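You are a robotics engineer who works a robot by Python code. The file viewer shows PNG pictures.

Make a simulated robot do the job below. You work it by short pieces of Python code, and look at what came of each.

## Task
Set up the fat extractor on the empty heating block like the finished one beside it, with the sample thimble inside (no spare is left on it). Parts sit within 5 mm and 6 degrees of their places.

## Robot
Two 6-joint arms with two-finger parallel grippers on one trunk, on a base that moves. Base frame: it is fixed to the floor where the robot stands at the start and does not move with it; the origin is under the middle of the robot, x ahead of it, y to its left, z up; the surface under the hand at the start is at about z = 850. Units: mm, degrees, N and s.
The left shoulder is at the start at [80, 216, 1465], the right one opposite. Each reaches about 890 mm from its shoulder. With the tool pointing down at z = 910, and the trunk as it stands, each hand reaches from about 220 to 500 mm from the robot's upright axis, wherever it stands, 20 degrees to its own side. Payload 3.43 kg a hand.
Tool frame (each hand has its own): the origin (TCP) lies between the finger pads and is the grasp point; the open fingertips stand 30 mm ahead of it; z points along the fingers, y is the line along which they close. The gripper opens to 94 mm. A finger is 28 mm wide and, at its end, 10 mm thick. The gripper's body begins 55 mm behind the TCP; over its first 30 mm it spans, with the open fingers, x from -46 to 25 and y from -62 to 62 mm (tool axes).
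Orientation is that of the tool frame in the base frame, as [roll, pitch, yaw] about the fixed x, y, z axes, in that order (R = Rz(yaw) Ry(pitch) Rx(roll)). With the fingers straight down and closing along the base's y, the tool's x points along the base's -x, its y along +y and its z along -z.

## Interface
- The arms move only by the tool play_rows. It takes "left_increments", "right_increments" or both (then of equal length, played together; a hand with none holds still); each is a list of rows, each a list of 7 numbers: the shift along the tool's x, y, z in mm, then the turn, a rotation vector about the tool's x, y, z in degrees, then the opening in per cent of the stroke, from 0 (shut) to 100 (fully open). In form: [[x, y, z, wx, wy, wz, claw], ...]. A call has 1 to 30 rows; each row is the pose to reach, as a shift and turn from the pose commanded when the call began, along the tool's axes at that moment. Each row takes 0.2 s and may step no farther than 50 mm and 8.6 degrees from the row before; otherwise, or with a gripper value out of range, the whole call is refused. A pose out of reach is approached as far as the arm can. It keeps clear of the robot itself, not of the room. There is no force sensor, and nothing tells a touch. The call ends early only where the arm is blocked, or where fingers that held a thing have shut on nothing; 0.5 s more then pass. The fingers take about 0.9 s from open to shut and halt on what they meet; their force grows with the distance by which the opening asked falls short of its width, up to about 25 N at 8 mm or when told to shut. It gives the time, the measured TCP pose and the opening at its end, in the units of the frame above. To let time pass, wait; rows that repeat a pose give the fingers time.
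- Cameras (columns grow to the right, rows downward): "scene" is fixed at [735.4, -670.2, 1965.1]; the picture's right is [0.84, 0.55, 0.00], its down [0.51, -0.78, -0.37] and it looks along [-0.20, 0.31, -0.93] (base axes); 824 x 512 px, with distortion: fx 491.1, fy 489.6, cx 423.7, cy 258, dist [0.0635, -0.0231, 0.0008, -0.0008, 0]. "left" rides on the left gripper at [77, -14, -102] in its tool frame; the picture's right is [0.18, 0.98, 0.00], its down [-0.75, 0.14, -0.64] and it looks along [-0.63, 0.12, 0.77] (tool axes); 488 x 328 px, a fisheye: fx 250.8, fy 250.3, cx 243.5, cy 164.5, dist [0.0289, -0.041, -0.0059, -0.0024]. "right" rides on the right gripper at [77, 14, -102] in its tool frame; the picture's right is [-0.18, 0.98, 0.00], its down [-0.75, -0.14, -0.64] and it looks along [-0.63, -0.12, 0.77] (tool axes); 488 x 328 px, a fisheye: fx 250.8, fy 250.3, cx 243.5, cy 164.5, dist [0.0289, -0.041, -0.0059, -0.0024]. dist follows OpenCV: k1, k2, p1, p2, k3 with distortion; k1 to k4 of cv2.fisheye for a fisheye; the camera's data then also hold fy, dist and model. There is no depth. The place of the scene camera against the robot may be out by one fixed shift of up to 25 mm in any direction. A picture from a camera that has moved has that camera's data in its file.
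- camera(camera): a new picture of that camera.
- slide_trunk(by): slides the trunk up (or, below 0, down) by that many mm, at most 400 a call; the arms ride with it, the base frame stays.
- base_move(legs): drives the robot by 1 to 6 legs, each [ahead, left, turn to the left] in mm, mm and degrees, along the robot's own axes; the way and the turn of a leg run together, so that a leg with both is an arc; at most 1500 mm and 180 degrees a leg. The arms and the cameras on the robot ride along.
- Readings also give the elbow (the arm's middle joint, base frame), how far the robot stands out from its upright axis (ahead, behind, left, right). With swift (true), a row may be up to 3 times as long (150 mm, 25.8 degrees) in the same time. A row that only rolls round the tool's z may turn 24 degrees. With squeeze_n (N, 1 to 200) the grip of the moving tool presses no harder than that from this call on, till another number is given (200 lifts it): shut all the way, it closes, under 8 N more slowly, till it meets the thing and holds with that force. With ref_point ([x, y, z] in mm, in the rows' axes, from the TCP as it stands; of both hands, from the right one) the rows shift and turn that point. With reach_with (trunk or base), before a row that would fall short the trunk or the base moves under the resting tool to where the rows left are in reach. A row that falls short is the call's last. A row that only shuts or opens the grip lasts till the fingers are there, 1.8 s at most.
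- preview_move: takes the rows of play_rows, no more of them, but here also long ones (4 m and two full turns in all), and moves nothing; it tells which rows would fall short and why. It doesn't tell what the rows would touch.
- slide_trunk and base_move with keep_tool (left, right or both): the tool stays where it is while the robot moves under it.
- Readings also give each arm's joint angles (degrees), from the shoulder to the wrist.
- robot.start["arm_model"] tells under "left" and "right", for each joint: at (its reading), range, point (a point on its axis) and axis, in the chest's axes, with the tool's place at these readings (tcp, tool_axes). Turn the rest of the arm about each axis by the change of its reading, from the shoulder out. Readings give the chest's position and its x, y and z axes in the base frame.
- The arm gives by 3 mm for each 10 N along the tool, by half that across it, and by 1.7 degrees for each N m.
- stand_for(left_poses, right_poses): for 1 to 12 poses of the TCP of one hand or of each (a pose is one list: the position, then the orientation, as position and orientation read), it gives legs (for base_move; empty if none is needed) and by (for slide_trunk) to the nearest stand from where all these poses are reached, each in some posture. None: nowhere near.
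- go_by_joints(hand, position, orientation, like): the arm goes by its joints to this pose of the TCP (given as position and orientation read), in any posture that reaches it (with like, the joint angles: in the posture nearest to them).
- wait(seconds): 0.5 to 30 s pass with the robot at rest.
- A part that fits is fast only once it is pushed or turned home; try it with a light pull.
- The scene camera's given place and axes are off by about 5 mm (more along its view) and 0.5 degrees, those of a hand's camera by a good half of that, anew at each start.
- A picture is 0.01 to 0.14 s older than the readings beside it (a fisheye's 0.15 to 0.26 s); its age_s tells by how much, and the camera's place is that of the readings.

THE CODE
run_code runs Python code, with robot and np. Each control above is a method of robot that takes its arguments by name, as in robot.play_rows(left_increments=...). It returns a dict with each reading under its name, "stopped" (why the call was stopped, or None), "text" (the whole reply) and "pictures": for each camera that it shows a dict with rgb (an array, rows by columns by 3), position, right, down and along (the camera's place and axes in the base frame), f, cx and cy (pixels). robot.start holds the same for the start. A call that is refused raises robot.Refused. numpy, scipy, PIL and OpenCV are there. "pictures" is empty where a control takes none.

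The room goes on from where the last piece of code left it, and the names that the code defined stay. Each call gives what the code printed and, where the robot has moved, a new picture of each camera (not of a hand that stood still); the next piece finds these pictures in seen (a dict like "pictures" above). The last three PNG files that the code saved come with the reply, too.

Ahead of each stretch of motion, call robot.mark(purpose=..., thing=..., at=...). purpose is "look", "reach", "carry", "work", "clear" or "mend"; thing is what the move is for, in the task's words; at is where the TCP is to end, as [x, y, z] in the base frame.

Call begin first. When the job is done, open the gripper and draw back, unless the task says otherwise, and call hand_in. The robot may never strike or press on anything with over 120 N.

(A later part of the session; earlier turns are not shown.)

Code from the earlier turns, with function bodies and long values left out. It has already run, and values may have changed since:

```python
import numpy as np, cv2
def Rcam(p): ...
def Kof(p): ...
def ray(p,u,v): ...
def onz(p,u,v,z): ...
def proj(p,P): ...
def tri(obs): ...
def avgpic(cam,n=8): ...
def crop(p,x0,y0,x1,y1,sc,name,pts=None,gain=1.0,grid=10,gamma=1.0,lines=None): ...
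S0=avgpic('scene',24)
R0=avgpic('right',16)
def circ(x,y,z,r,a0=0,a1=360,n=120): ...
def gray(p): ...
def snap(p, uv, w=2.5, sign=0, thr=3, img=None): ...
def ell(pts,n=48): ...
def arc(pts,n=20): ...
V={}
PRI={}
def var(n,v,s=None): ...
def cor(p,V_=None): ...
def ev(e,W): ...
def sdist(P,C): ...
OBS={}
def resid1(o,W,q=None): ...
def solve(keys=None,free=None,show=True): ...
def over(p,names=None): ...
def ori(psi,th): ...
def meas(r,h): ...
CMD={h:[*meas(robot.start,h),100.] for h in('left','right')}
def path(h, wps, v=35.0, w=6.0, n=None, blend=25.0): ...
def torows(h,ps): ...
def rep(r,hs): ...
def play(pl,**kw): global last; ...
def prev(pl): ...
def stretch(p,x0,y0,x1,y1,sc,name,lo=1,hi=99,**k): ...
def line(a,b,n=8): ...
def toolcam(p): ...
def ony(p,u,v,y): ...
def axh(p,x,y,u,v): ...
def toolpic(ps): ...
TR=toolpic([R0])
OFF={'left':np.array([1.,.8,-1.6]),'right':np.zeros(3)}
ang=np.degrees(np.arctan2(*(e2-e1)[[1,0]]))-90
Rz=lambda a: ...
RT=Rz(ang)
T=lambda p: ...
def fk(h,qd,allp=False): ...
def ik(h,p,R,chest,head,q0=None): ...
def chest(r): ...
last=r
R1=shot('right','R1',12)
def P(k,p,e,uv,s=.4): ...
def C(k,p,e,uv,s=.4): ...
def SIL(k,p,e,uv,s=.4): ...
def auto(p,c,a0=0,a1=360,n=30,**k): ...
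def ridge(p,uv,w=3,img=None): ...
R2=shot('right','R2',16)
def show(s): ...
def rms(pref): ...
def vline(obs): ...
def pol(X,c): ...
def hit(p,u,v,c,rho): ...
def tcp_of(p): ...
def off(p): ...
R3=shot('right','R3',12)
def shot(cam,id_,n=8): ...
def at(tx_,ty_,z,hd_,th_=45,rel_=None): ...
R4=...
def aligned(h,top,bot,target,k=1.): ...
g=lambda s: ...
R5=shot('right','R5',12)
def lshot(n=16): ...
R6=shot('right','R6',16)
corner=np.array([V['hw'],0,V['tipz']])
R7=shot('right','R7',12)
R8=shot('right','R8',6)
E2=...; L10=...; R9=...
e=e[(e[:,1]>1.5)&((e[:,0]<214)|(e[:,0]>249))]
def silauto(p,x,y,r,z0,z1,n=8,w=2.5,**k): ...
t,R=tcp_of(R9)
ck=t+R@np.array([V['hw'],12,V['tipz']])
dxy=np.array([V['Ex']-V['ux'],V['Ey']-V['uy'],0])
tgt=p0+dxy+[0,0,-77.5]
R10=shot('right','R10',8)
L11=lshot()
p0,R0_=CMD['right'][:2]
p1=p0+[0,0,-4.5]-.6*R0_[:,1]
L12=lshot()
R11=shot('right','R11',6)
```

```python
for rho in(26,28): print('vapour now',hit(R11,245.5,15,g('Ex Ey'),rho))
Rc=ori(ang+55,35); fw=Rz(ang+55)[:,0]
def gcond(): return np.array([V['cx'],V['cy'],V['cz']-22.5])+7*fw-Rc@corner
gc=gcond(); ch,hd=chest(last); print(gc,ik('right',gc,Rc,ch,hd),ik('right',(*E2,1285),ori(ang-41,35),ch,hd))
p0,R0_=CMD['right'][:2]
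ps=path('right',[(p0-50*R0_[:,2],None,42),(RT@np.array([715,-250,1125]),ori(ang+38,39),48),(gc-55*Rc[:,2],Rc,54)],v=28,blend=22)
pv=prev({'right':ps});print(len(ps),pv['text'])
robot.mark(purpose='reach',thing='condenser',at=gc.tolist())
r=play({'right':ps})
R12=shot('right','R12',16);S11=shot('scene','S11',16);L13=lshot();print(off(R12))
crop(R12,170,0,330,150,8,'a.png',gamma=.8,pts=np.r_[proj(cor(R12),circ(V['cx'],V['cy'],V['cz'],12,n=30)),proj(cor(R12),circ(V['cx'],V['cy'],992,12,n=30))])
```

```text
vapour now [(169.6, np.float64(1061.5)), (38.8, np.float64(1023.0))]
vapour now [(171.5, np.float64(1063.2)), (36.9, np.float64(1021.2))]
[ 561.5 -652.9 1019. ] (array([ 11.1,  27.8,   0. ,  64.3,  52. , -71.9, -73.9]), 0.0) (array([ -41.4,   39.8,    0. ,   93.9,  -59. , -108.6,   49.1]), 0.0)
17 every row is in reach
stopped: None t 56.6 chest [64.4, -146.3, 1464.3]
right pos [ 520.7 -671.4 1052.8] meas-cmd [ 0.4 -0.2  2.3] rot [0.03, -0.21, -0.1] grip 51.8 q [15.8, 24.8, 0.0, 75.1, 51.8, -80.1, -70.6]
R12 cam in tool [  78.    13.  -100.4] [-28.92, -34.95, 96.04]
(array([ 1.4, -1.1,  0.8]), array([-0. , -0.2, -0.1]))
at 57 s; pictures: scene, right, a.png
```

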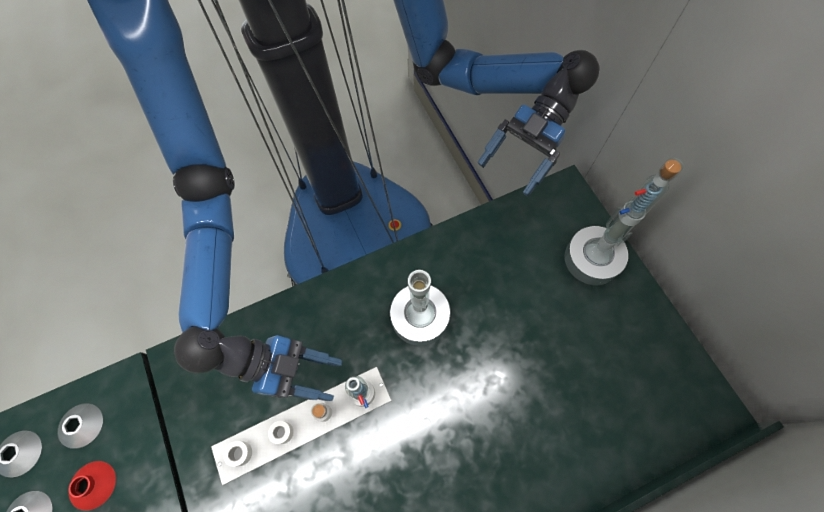

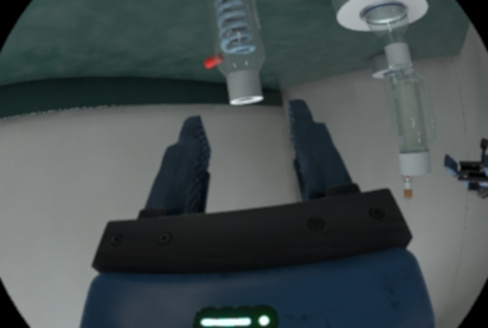

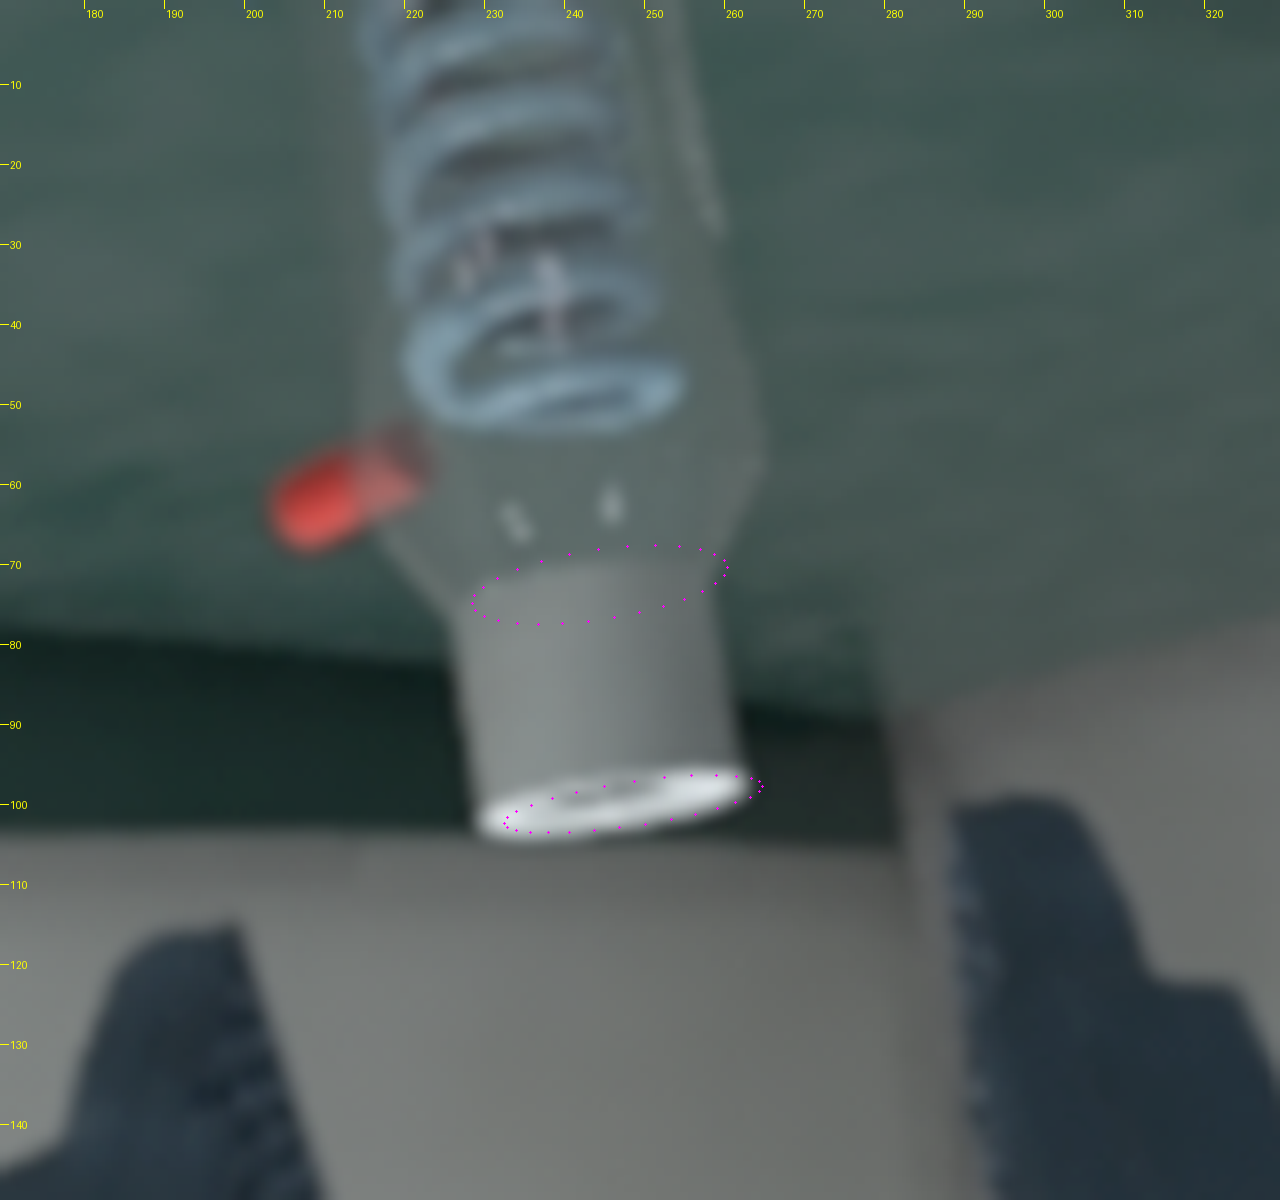

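```python
V['cr']=12.6;var('csz',993)
P('R12c',R12,'cx,cy,cz',(246.1,99.9),.3)
SIL('R12cs',R12,'cx,cy,cr',np.r_[snap(R12,line((226.4,85),(228.5,97)),w=1.5),snap(R12,line((261.2,88),(262.2,94)),w=1.5)],.3)
C('R12cb',R12,'cx,cy,csz,cr',snap(R12,arc([(229,73.5),(236,70.8),(244,69.4),(251,69)],10),w=1.5,thr=1),.5)
e=auto(R12,'bx,by,bz,br',0,360,50,sign=-1,w=3,thr=12);e=e[(e[:,1]>2)&((e[:,0]<372)|(e[:,0]>412))];C('R12bt',R12,'bx,by,bz,br',e,.4)
C('S11c',S11,'cx,cy,cz,cr+.7',auto(S11,'cx,cy,cz,cr+.7',sign=-1,w=1.2,thr=25),.3)
TR.update(toolpic([R0,R1,R2,R3,R4,R5,R6,R7,R8,R9,R10,R11,R12]))
solve(show=False);show('cx cy cz cr csz');rms(('R12','S11','TR'));print(off(R12))
OFF['right']=off(R12)[0]; gc=gcond()
if np.linalg.norm(g('cx cy cz')-[570.6,-649,1013])<2.5:
    robot.mark(purpose='reach',thing='condenser',at=gc.tolist())
    ps=path('right',[(gc-OFF['right'],Rc,44)],v=16)
    ps.append((ps[-1][0],ps[-1][1],0.))
    r=play({'right':ps},squeeze_n=22)
    R13=shot('right','R13',12);S12=shot('scene','S12');print(off(R13))
    crop(R13,170,20,330,170,7,'a.png',gamma=.7,pts=np.r_[proj(cor(R13),circ(V['cx'],V['cy'],V['cz'],V['cr'],n=30)),proj(cor(R13),circ(V['cx'],V['cy'],V['csz'],V['cr'],n=30))])
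    crop(S12,325,360,385,415,14,'b.png',grid=5,pts=proj(cor(S12),circ(V['cx'],V['cy'],V['cz'],V['cr'],n=30)))
```

```text
{'cx': 570.7, 'cy': -649.2, 'cz': 1013.1, 'cr': 12.1, 'csz': 993.3}
{'TRd': 0.4, 'TRe': 0.3, 'TRf': 0.4, 'TRg': 0.1, 'TRh': 0.7, 'TRi': 1.0, 'R12c': 0.4, 'R12cs': 0.3, 'R12cb': 0.4, 'R12bt': 0.1, 'S11c': 0.6}
(array([1.1, 0.4, 1. ]), array([ 0. , -0.2, -0. ]))
stopped: None t 59.4 chest [64.2, -145.9, 1464.3]
right pos [ 559.6 -652.6 1020.1] meas-cmd [-0.8  1.1  2.3] rot [0.2, -0.02, 0.02] grip 23.7 q [11.2, 27.8, 0.0, 64.5, 52.0, -72.1, -73.6]
R13 cam in tool [  75.8   13.6 -100.5] [-28.76, -34.92, 96.15]
(array([1. , 1.1, 2.5]), array([ 0.2,  0.1, -0.1]))
at 59 s; pictures: scene, right, a.png, b.png
```

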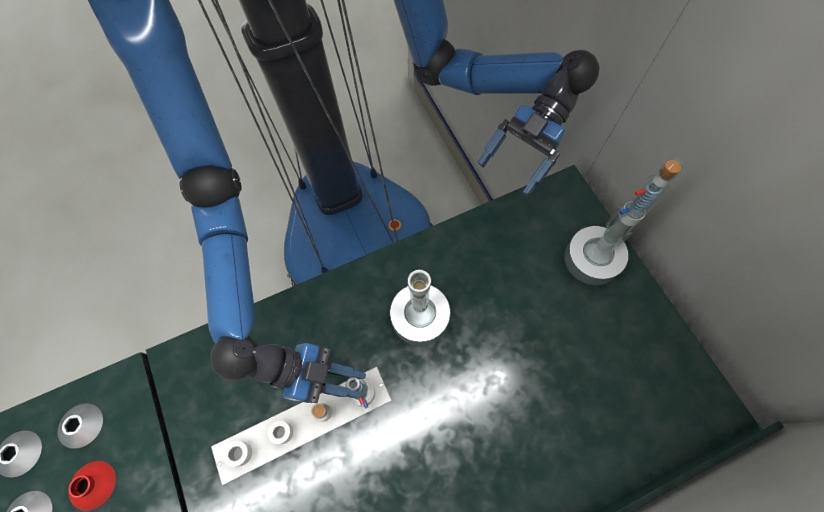

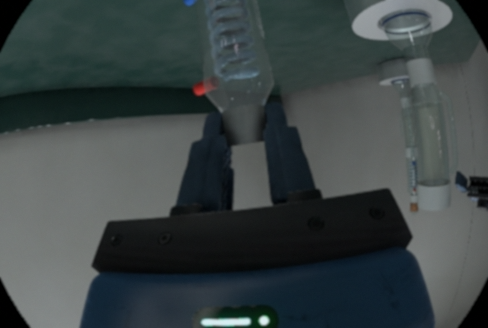

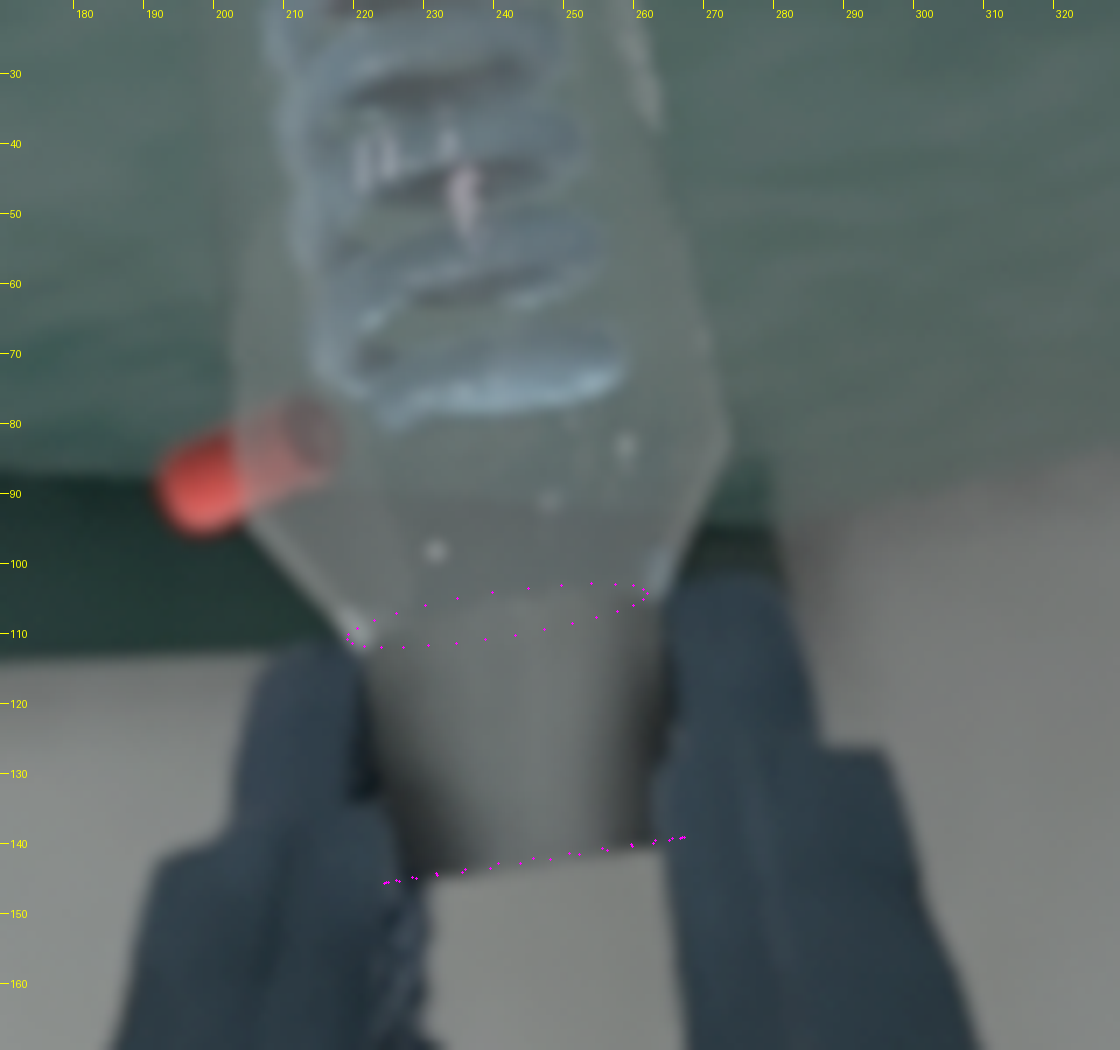

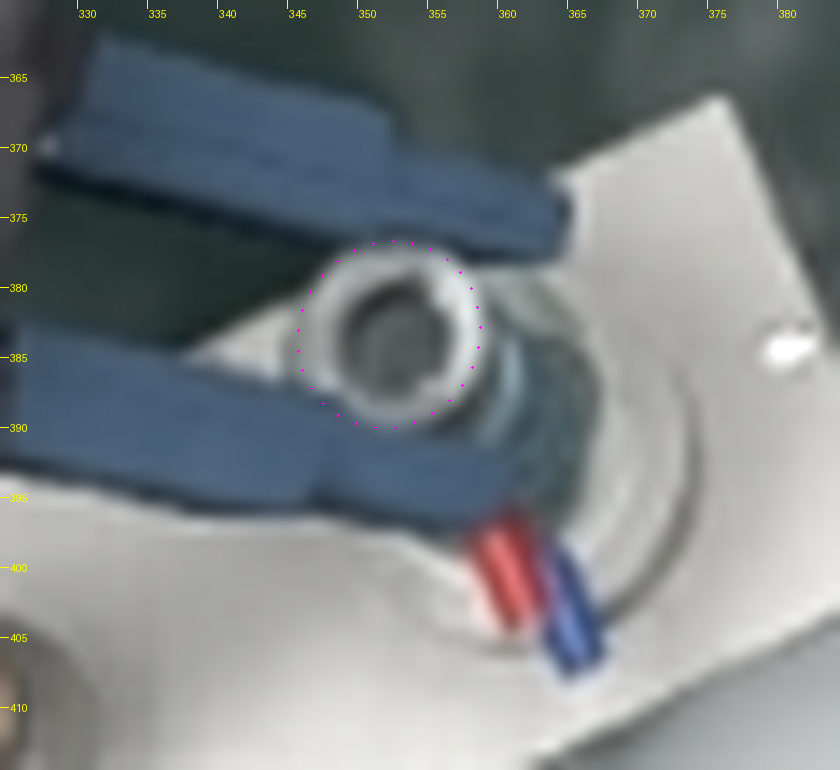

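```python
p0=CMD['right'][0].copy()
rel=Rc.T@(g('cx cy cz')-p0)
Et=T(g('Ex Ey Ez'))
robot.mark(purpose='carry',thing='condenser',at=at(Et[0],Et[1],1236,-41,35)[0].tolist())
r=play({'right':path('right',[(p0+[0,0,22],None,0)],v=11)})
R14=shot('right','R14',6)
def shift(a,b,x0,y0,x1,y1,m=12):
    mm=cv2.matchTemplate(b['rgb'][y0-m:y1+m,x0-m:x1+m].astype(np.float32),a['rgb'][y0:y1,x0:x1].astype(np.float32),cv2.TM_CCOEFF_NORMED);_,sc,_,loc=cv2.minMaxLoc(mm);return round(sc,2),loc[0]-m,loc[1]-m
sh=shift(R13,R14,190,76,218,98);print(sh)
if sh[0]>.6 and abs(sh[2])<=4 and r['right_grip_width']>20:
    ps=path('right',[(p0+[0,0,80],None,None),at(785,-225,1235,18,35),at(Et[0]+10,-140,1290,-22,35),at(Et[0],Et[1],1280,-41,35)],v=26,w=5.5,blend=18)
    pv=prev({'right':ps});print(len(ps),pv['text'])
    if 'every row' in pv['text']:
        r=play({'right':ps})
        R15=shot('right','R15',12);S13=shot('scene','S13',20);L14=lshot(24);print(off(R15));E2=(V['Ex'],V['Ey'])
        crop(L14,170,65,270,205,8,'b.png',grid=10,pts=np.r_[proj(cor(L14),circ(*E2,1280,12.1,n=20)),proj(cor(L14),circ(*E2,1152,16,n=20)),proj(cor(L14),circ(*E2,V['Ez'],21.2,n=20))])
        crop(S13,390,220,450,300,14,'c.png',grid=5,pts=proj(cor(S13),circ(*E2,1280,12.1,n=30)))
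        crop(np.hstack([R13['rgb'][:,170:300],R14['rgb'][:,170:300],R15['rgb'][:,170:300]]),0,0,390,170,4,'a.png',gamma=.8,grid=20)
```

```text
stopped: None t 60.4 chest [64.5, -146.4, 1464.3]
right pos [ 560.7 -655.5 1041.2] meas-cmd [ 0.3 -1.8  1.4] rot [0.06, 0.14, -0.06] grip 23.7 q [11.2, 27.8, 0.0, 68.4, 51.0, -74.5, -70.5]
R14 cam in tool [  77.3   14.3 -101.1] [-28.91, -35.02, 95.99]
(0.98, 0, 0)
26 every row is in reach
stopped: None t 65.9 chest [64.7, -146.0, 1464.3]
right pos [ 578.8 -426.5 1284.9] meas-cmd [1.5 0.6 0.2] rot [0.0, -0.0, 0.08] grip 23.7 q [-42.6, 39.9, 0.0, 93.9, -59.6, -109.5, 49.6]
R15 cam in tool [  76.6   13.8 -101.4] [-28.75, -34.92, 96.0]
(array([1.3, 0. , 0.3]), array([ 0.1,  0.1, -0. ]))
at 66 s; pictures: scene, right, b.png, c.png, a.png
```

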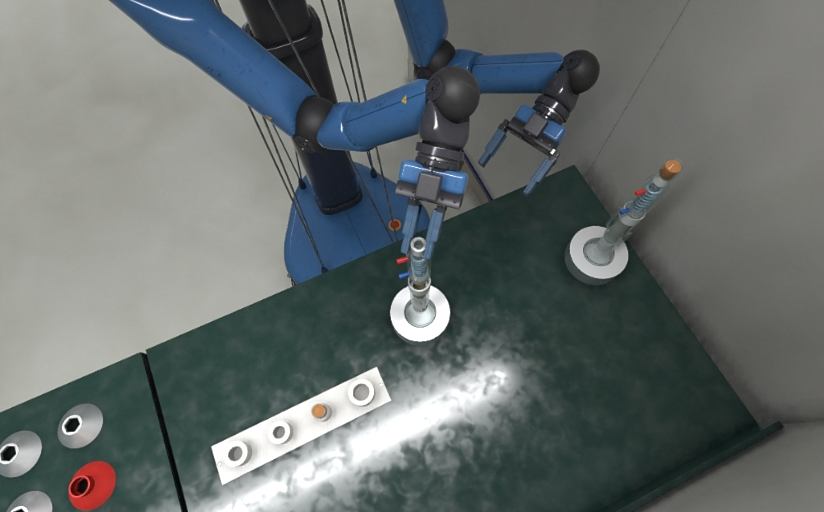

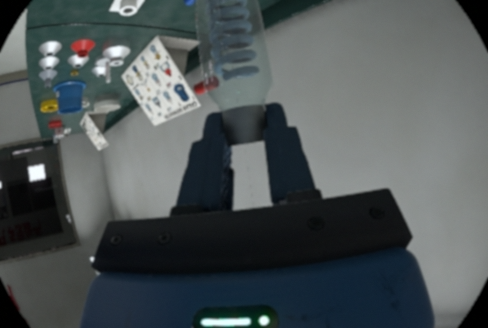

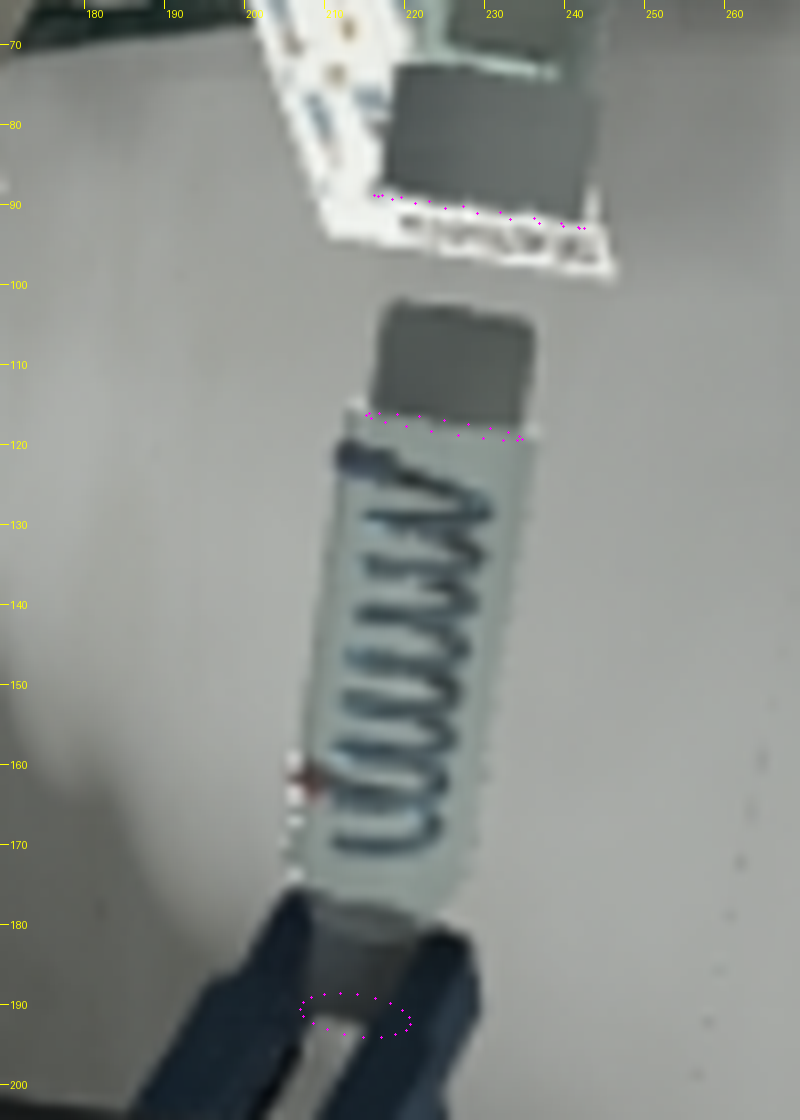

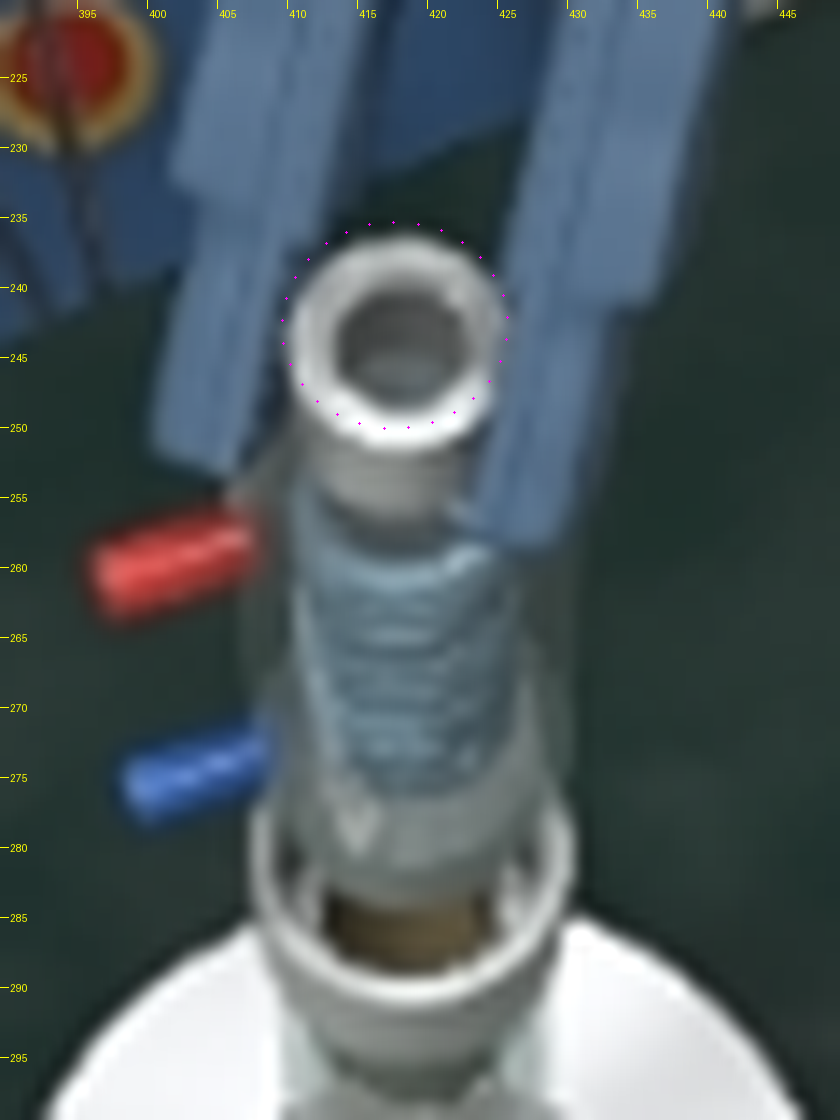

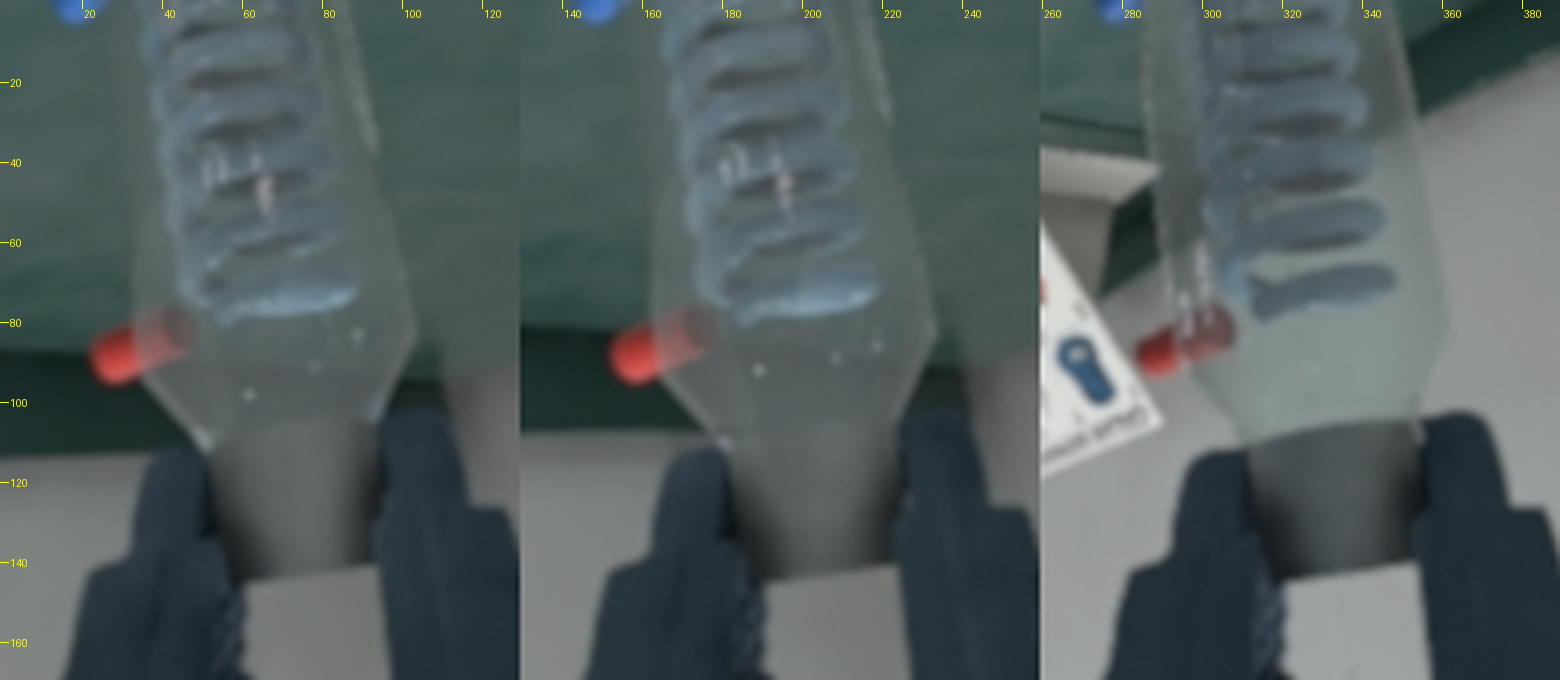

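```python
def blob(p,x0,y0,x1,y1,ch):
    a=p['rgb'][y0:y1,x0:x1].astype(float); w=a[...,ch]-a[...,1]; w=np.clip(w/w.max()-.3,0,.4); yy,xx=np.mgrid[y0:y1,x0:x1]; return np.array([(w*xx).sum(),(w*yy).sum()])/w.sum()
bl=blob(S13,395,268,411,281,2);rd=blob(S13,393,253,411,266,0);print(bl,rd)
for n,v in dict(mx=580.5,my=-437.6,mz=1152,nx=581,ny=-439,nz=1280,mr=15.5,nyaw=ang-97.5).items(): var(n,v)
PRI['nyaw']=(ang-97.7,1.5);var('nrho',27,1.5)
P('S13bl',S13,'mx+nrho*np.cos(np.radians(nyaw)),my+nrho*np.sin(np.radians(nyaw)),nz-114',bl,.3)
P('S13rd',S13,'.35*mx+.65*nx+nrho*np.cos(np.radians(nyaw)),.35*my+.65*ny+nrho*np.sin(np.radians(nyaw)),nz-41.4',rd,.3)
C('S13n',S13,'nx,ny,nz,cr+.3',np.r_[snap(S13,arc([(411.5,239.7),(414.5,237),(418,236.4),(423,238.3)],10),sign=-1,w=1.2),snap(S13,arc([(411.5,248),(414.5,250.8),(418,251.6),(422.5,250)],10),sign=-1,w=1.2)],.3)
SIL('L14m',L14,'mx,my,mr',silauto(L14,*E2,15.5,1135,1148),.3)
C('L14mz',L14,'mx,my,mz,1',[(225,117.7)],.6)
C('S13mb',S13,'mx,my,mz-22,mr',snap(S13,arc([(413.5,282.7),(416,283.8),(419,284.2),(423,283.2)],10),sign=-1,w=1.2),.5)
P('R15n',R15,'nx,ny,nz',(245.8,142.4),.5)
C('S13E',S13,'Ex,Ey,Ez,er',auto(S13,'Ex,Ey,Ez,er',-110,-5,16,sign=-1,w=1.3,thr=15),.3)
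solve(show=False);show('Ex Ey Ez mx my mz mr nx ny nz nrho nyaw');rms(('S13','L14','R15'))
print('E',T(g('Ex Ey Ez')),'plug',T(g('mx my mz')),'top',T(g('nx ny nz')),V['nyaw']-ang,off(R15))
for nm,b,z in(('red',blob(S0,632,186,647,197,0),1236-41.4),('blue',blob(S0,617,205,630,216,2),1236-114)): print('finished',nm,pol(onz(cor(S0),*b,z),g('gx gy')))
```

```text
[403.6 274.6] [401.7 259.7]
{'Ex': 580.6, 'Ey': -438.0, 'Ez': 1108.1, 'mx': 580.6, 'my': -437.9, 'mz': 1151.9, 'mr': 15.7, 'nx': 581.4, 'ny': -438.3, 'nz': 1277.5, 'nrho': 27.5, 'nyaw': -127.4}
{'S13bl': 0.5, 'S13rd': 0.6, 'S13n': 0.2, 'L14m': 0.3, 'L14mz': 0.1, 'S13mb': 0.2, 'R15n': 0.1, 'S13E': 0.3}
E [ 723.3  -75.4 1108.1] plug [ 723.3  -75.4 1151.9] top [ 724.2  -75.3 1277.5] -96.32874115395323 (array([1.4, 0.1, 0.1]), array([0.1, 0.1, 0. ]))
finished red (28.7, -97.0)
finished blue (27.6, -96.8)
at 66 s; pictures: none, as the robot has not moved
```

```python
pa,Ra=aligned('right',g('nx ny nz'),g('mx my mz'),g('Ex Ey Ez'),.6)
pa=pa-.25*RT[:,0]
robot.mark(purpose='carry',thing='condenser',at=pa.tolist())
r=play({'right':path('right',[(pa+[0,0,33],Ra,0),(pa+[0,0,-1.8],Ra,0)],v=6,blend=4)})
R16=shot('right','R16',8);S14=shot('scene','S14',12);L15=lshot();print(off(R16),shift(R15,R16,225,100,262,146));E2=(V['Ex'],V['Ey'])
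crop(L15,170,5,270,185,6,'b.png',grid=10,pts=np.r_[proj(cor(L14),circ(*E2,1234,12.1,n=20)),proj(cor(L14),circ(*E2,V['Ez'],21.2,n=20))])
crop(S14,390,230,450,310,12,'c.png',grid=5,pts=proj(cor(S13),circ(*E2,1234,12.1,n=30)))
```

```text
stopped: None t 68.4 chest [63.4, -145.2, 1465.1]
right pos [ 575.8 -425.5 1241.5] meas-cmd [-0.7  1.3  2.4] rot [-0.27, -0.26, 0.07] grip 23.7 q [-42.9, 35.6, 0.0, 92.4, -58.5, -106.2, 55.0]
R16 cam in tool [  76.7   15.1 -101.6] [-29.03, -34.93, 96.1]
(array([0.4, 1.4, 2.9]), array([-0.3, -0.3,  0.1])) (0.99, 0, 0)
at 68 s; pictures: scene, right, b.png, c.png
```

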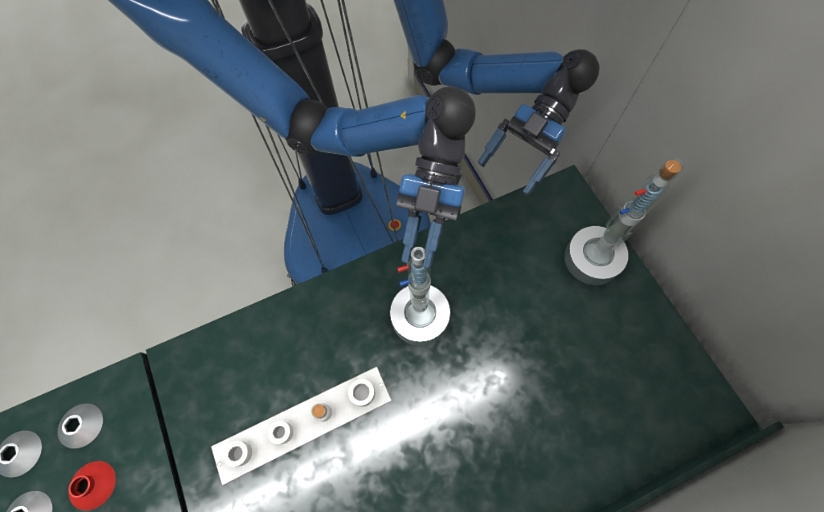

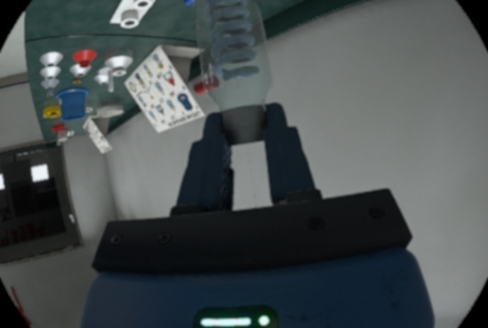

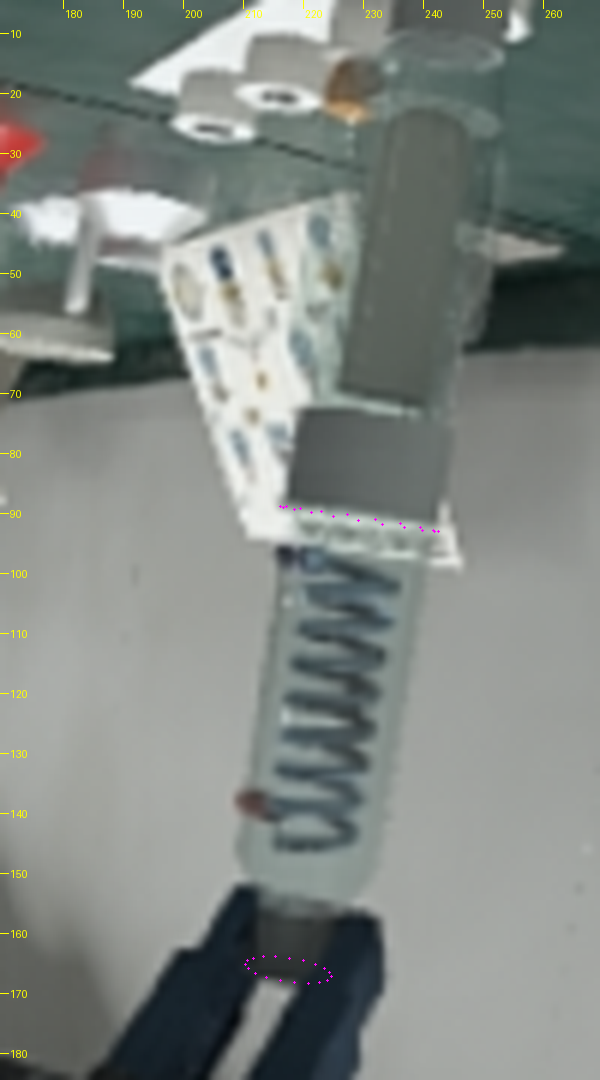

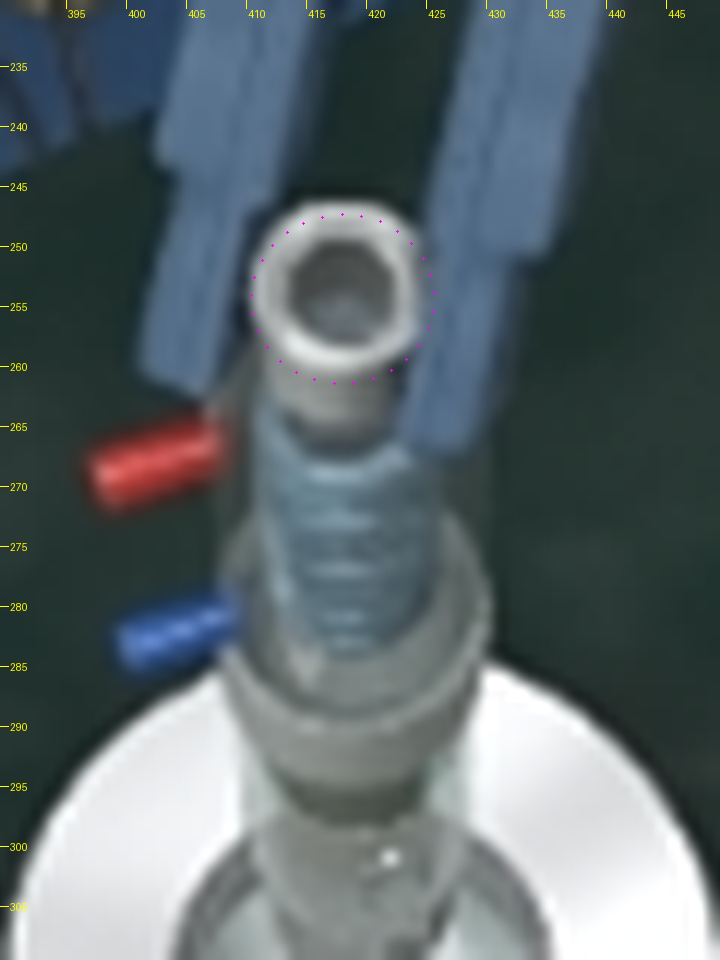

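```python
p0,R0_=CMD['right'][:2]
robot.mark(purpose='clear',thing='condenser',at=(p0-85*R0_[:,2]).tolist())
r=play({'right':[(p0,R0_,54.)]})
Rd=ori(ang,45); fw=Rz(ang)[:,0]
def gdry(): return np.array([V['dx'],V['dy'],V['dz']-20])+2*fw-Rd@corner
gd=gdry()
if r['right_grip_width']>42:
    ps=path('right',[(p0-88*R0_[:,2],None,54),(RT@np.array([645,-180,1265]),ori(ang-27,38),54),(RT@np.array([715,-310,1090]),ori(ang-10,43),54),(gd-50*Rd[:,2],Rd,54)],v=35,blend=25)
    pv=prev({'right':ps});print(len(ps),pv['text'])
    robot.mark(purpose='reach',thing='drying tube',at=gd.tolist())
    r=play({'right':ps})
R17=shot('right','R17',16);S15=shot('scene','S15',20);L16=lshot(24);print(off(R17))
crop(R17,170,0,330,150,7,'a.png',gamma=.8,pts=proj(cor(R17),circ(V['dx'],V['dy'],V['dz'],12,n=30)))
crop(L16,170,5,270,185,6,'b.png',grid=10,pts=np.r_[proj(cor(L14),circ(*E2,1234,12.1,n=20)),proj(cor(L14),circ(*E2,V['Ez'],21.2,n=20))])
crop(S15,390,230,450,310,12,'c.png',grid=5,pts=proj(cor(S13),circ(*E2,1234,12.1,n=30)))
```

```text
stopped: None t 69.2 chest [63.5, -145.2, 1465.0]
right pos [ 577.3 -426.8 1237. ] meas-cmd [ 0.8  0.  -2.1] rot [0.12, 0.17, -0.14] grip 50.6 q [-42.8, 35.5, 0.0, 92.2, -58.1, -106.3, 55.1]
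24 every row is in reach
stopped: None t 74.6 chest [63.9, -145.4, 1465.7]
right pos [ 487.6 -701.1  959.6] meas-cmd [1.9 2.  2.3] rot [0.13, -0.2, -0.01] grip 50.6 q [5.8, 11.2, 0.0, 83.1, 5.4, -49.5, -7.3]
R17 cam in tool [  78.2   12.6 -100.9] [-28.91, -35.01, 96.12]
(array([0.9, 0.8, 1.1]), array([ 0.1, -0.2, -0.1]))
at 75 s; pictures: scene, right, a.png, b.png, c.png
```

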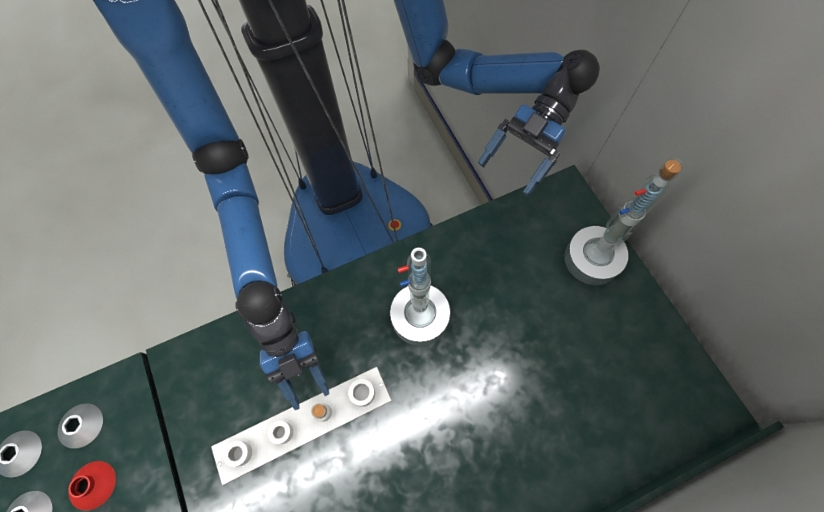

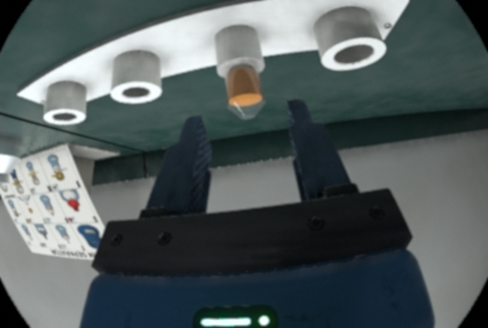

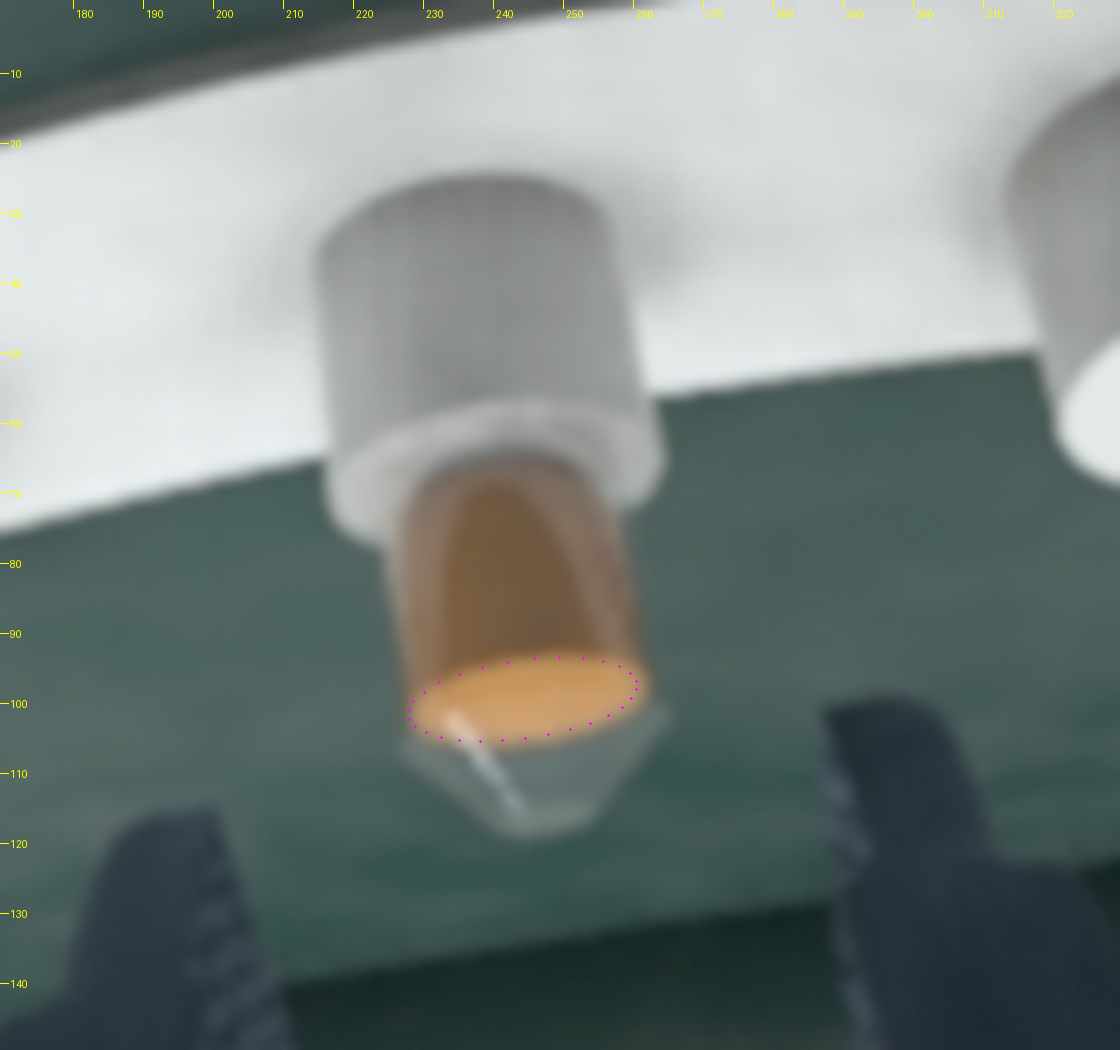

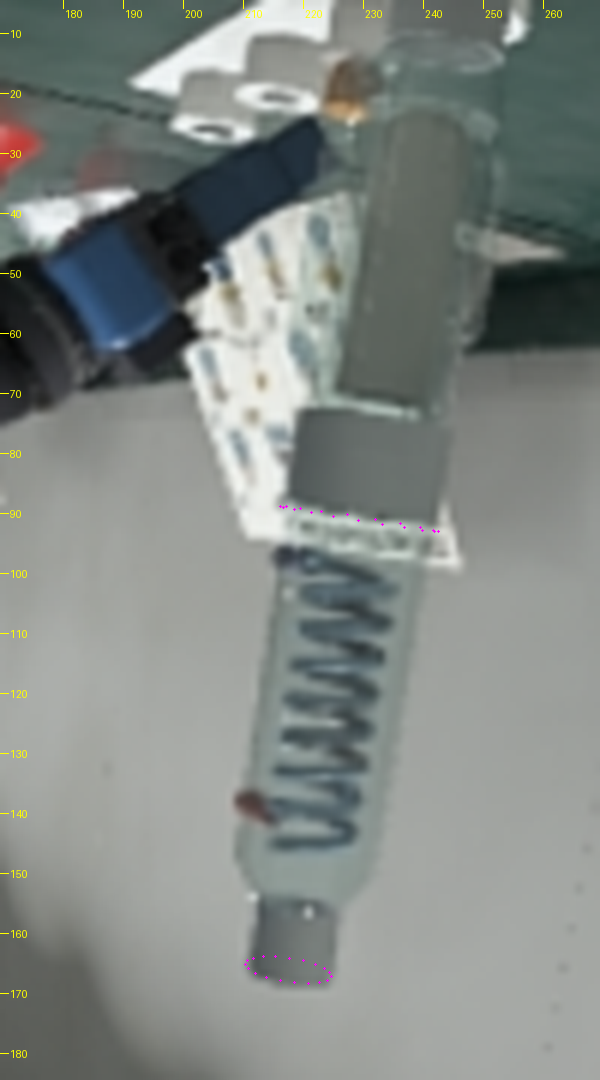

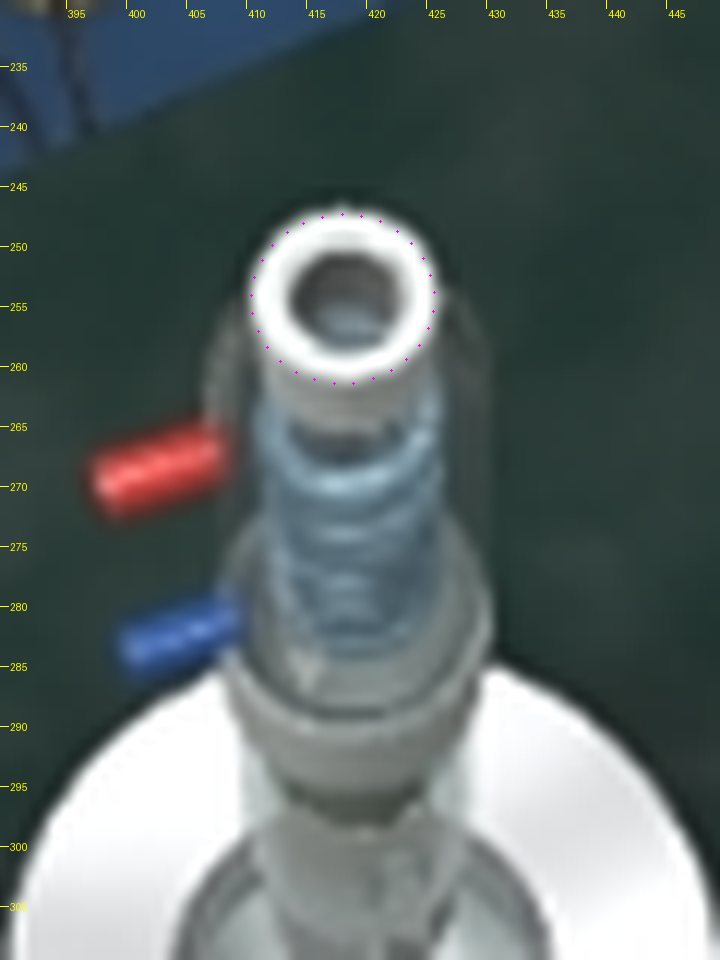

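```python
for n,v in dict(dr=12.5,Kx=580.6,Ky=-438,Kz=1234.5).items(): var(n,v)
C('R17d',R17,'dx,dy,dz,dr',auto(R17,'dx,dy,dz,dr',sign=-1,w=2,img=R17['rgb'][...,0].astype(float)),.3)
C('S15K',S15,'Kx,Ky,Kz,cr+.3',auto(S15,'Kx,Ky,Kz,cr',sign=-1,w=1.3,thr=15),.3)
SIL('L16K',L16,'Kx,Ky,cr',silauto(L16,*E2,12.1,1219,1231),.3)
C('L16Kz',L16,'Kx,Ky,Kz,cr',snap(L16,arc([(213,167.2),(218,168.4),(222,168.5)],6),w=1.5),.4)
solve(show=False);show('dx dy dz dr Kx Ky Kz sz');rms(('R17','S15','L16'));print(off(R17))
OFF['right']=off(R17)[0]; gd=gdry()
if np.linalg.norm(g('dx dy dz')-[524.3,-726.3,911.2])<2.5:
    robot.mark(purpose='reach',thing='drying tube',at=gd.tolist())
    ps=path('right',[(gd-OFF['right'],Rd,46)],v=16)
    ps.append((ps[-1][0],ps[-1][1],0.))
    r=play({'right':ps},squeeze_n=14)
    R18=shot('right','R18',12);print(off(R18))
    crop(R18,170,20,330,170,7,'a.png',gamma=.7,pts=proj(cor(R18),circ(V['dx'],V['dy'],V['dz'],V['dr'],n=30)))
```

```text
{'dx': 524.5, 'dy': -726.3, 'dz': 911.3, 'dr': 12.5, 'Kx': 581.0, 'Ky': -438.2, 'Kz': 1235.5, 'sz': 885.4}
{'R17d': 0.3, 'S15K': 0.2, 'L16K': 0.4, 'L16Kz': 0.4}
(array([0.6, 0.6, 0.9]), array([ 0.1, -0.2, -0.1]))
stopped: None t 77.5 chest [64.1, -145.4, 1465.7]
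right pos [ 517.4 -723.   921.8] meas-cmd [ 2.  -1.2  0.8] rot [0.24, -0.15, -0.14] grip 27.2 q [5.7, 18.1, 0.0, 66.8, 6.2, -40.2, -8.4]
R18 cam in tool [  78.5   15.  -102.8] [-28.97, -34.92, 95.97]
(array([1. , 0.6, 0.8]), array([ 0.2, -0.1, -0.1]))
at 78 s; pictures: scene, right, a.png
```

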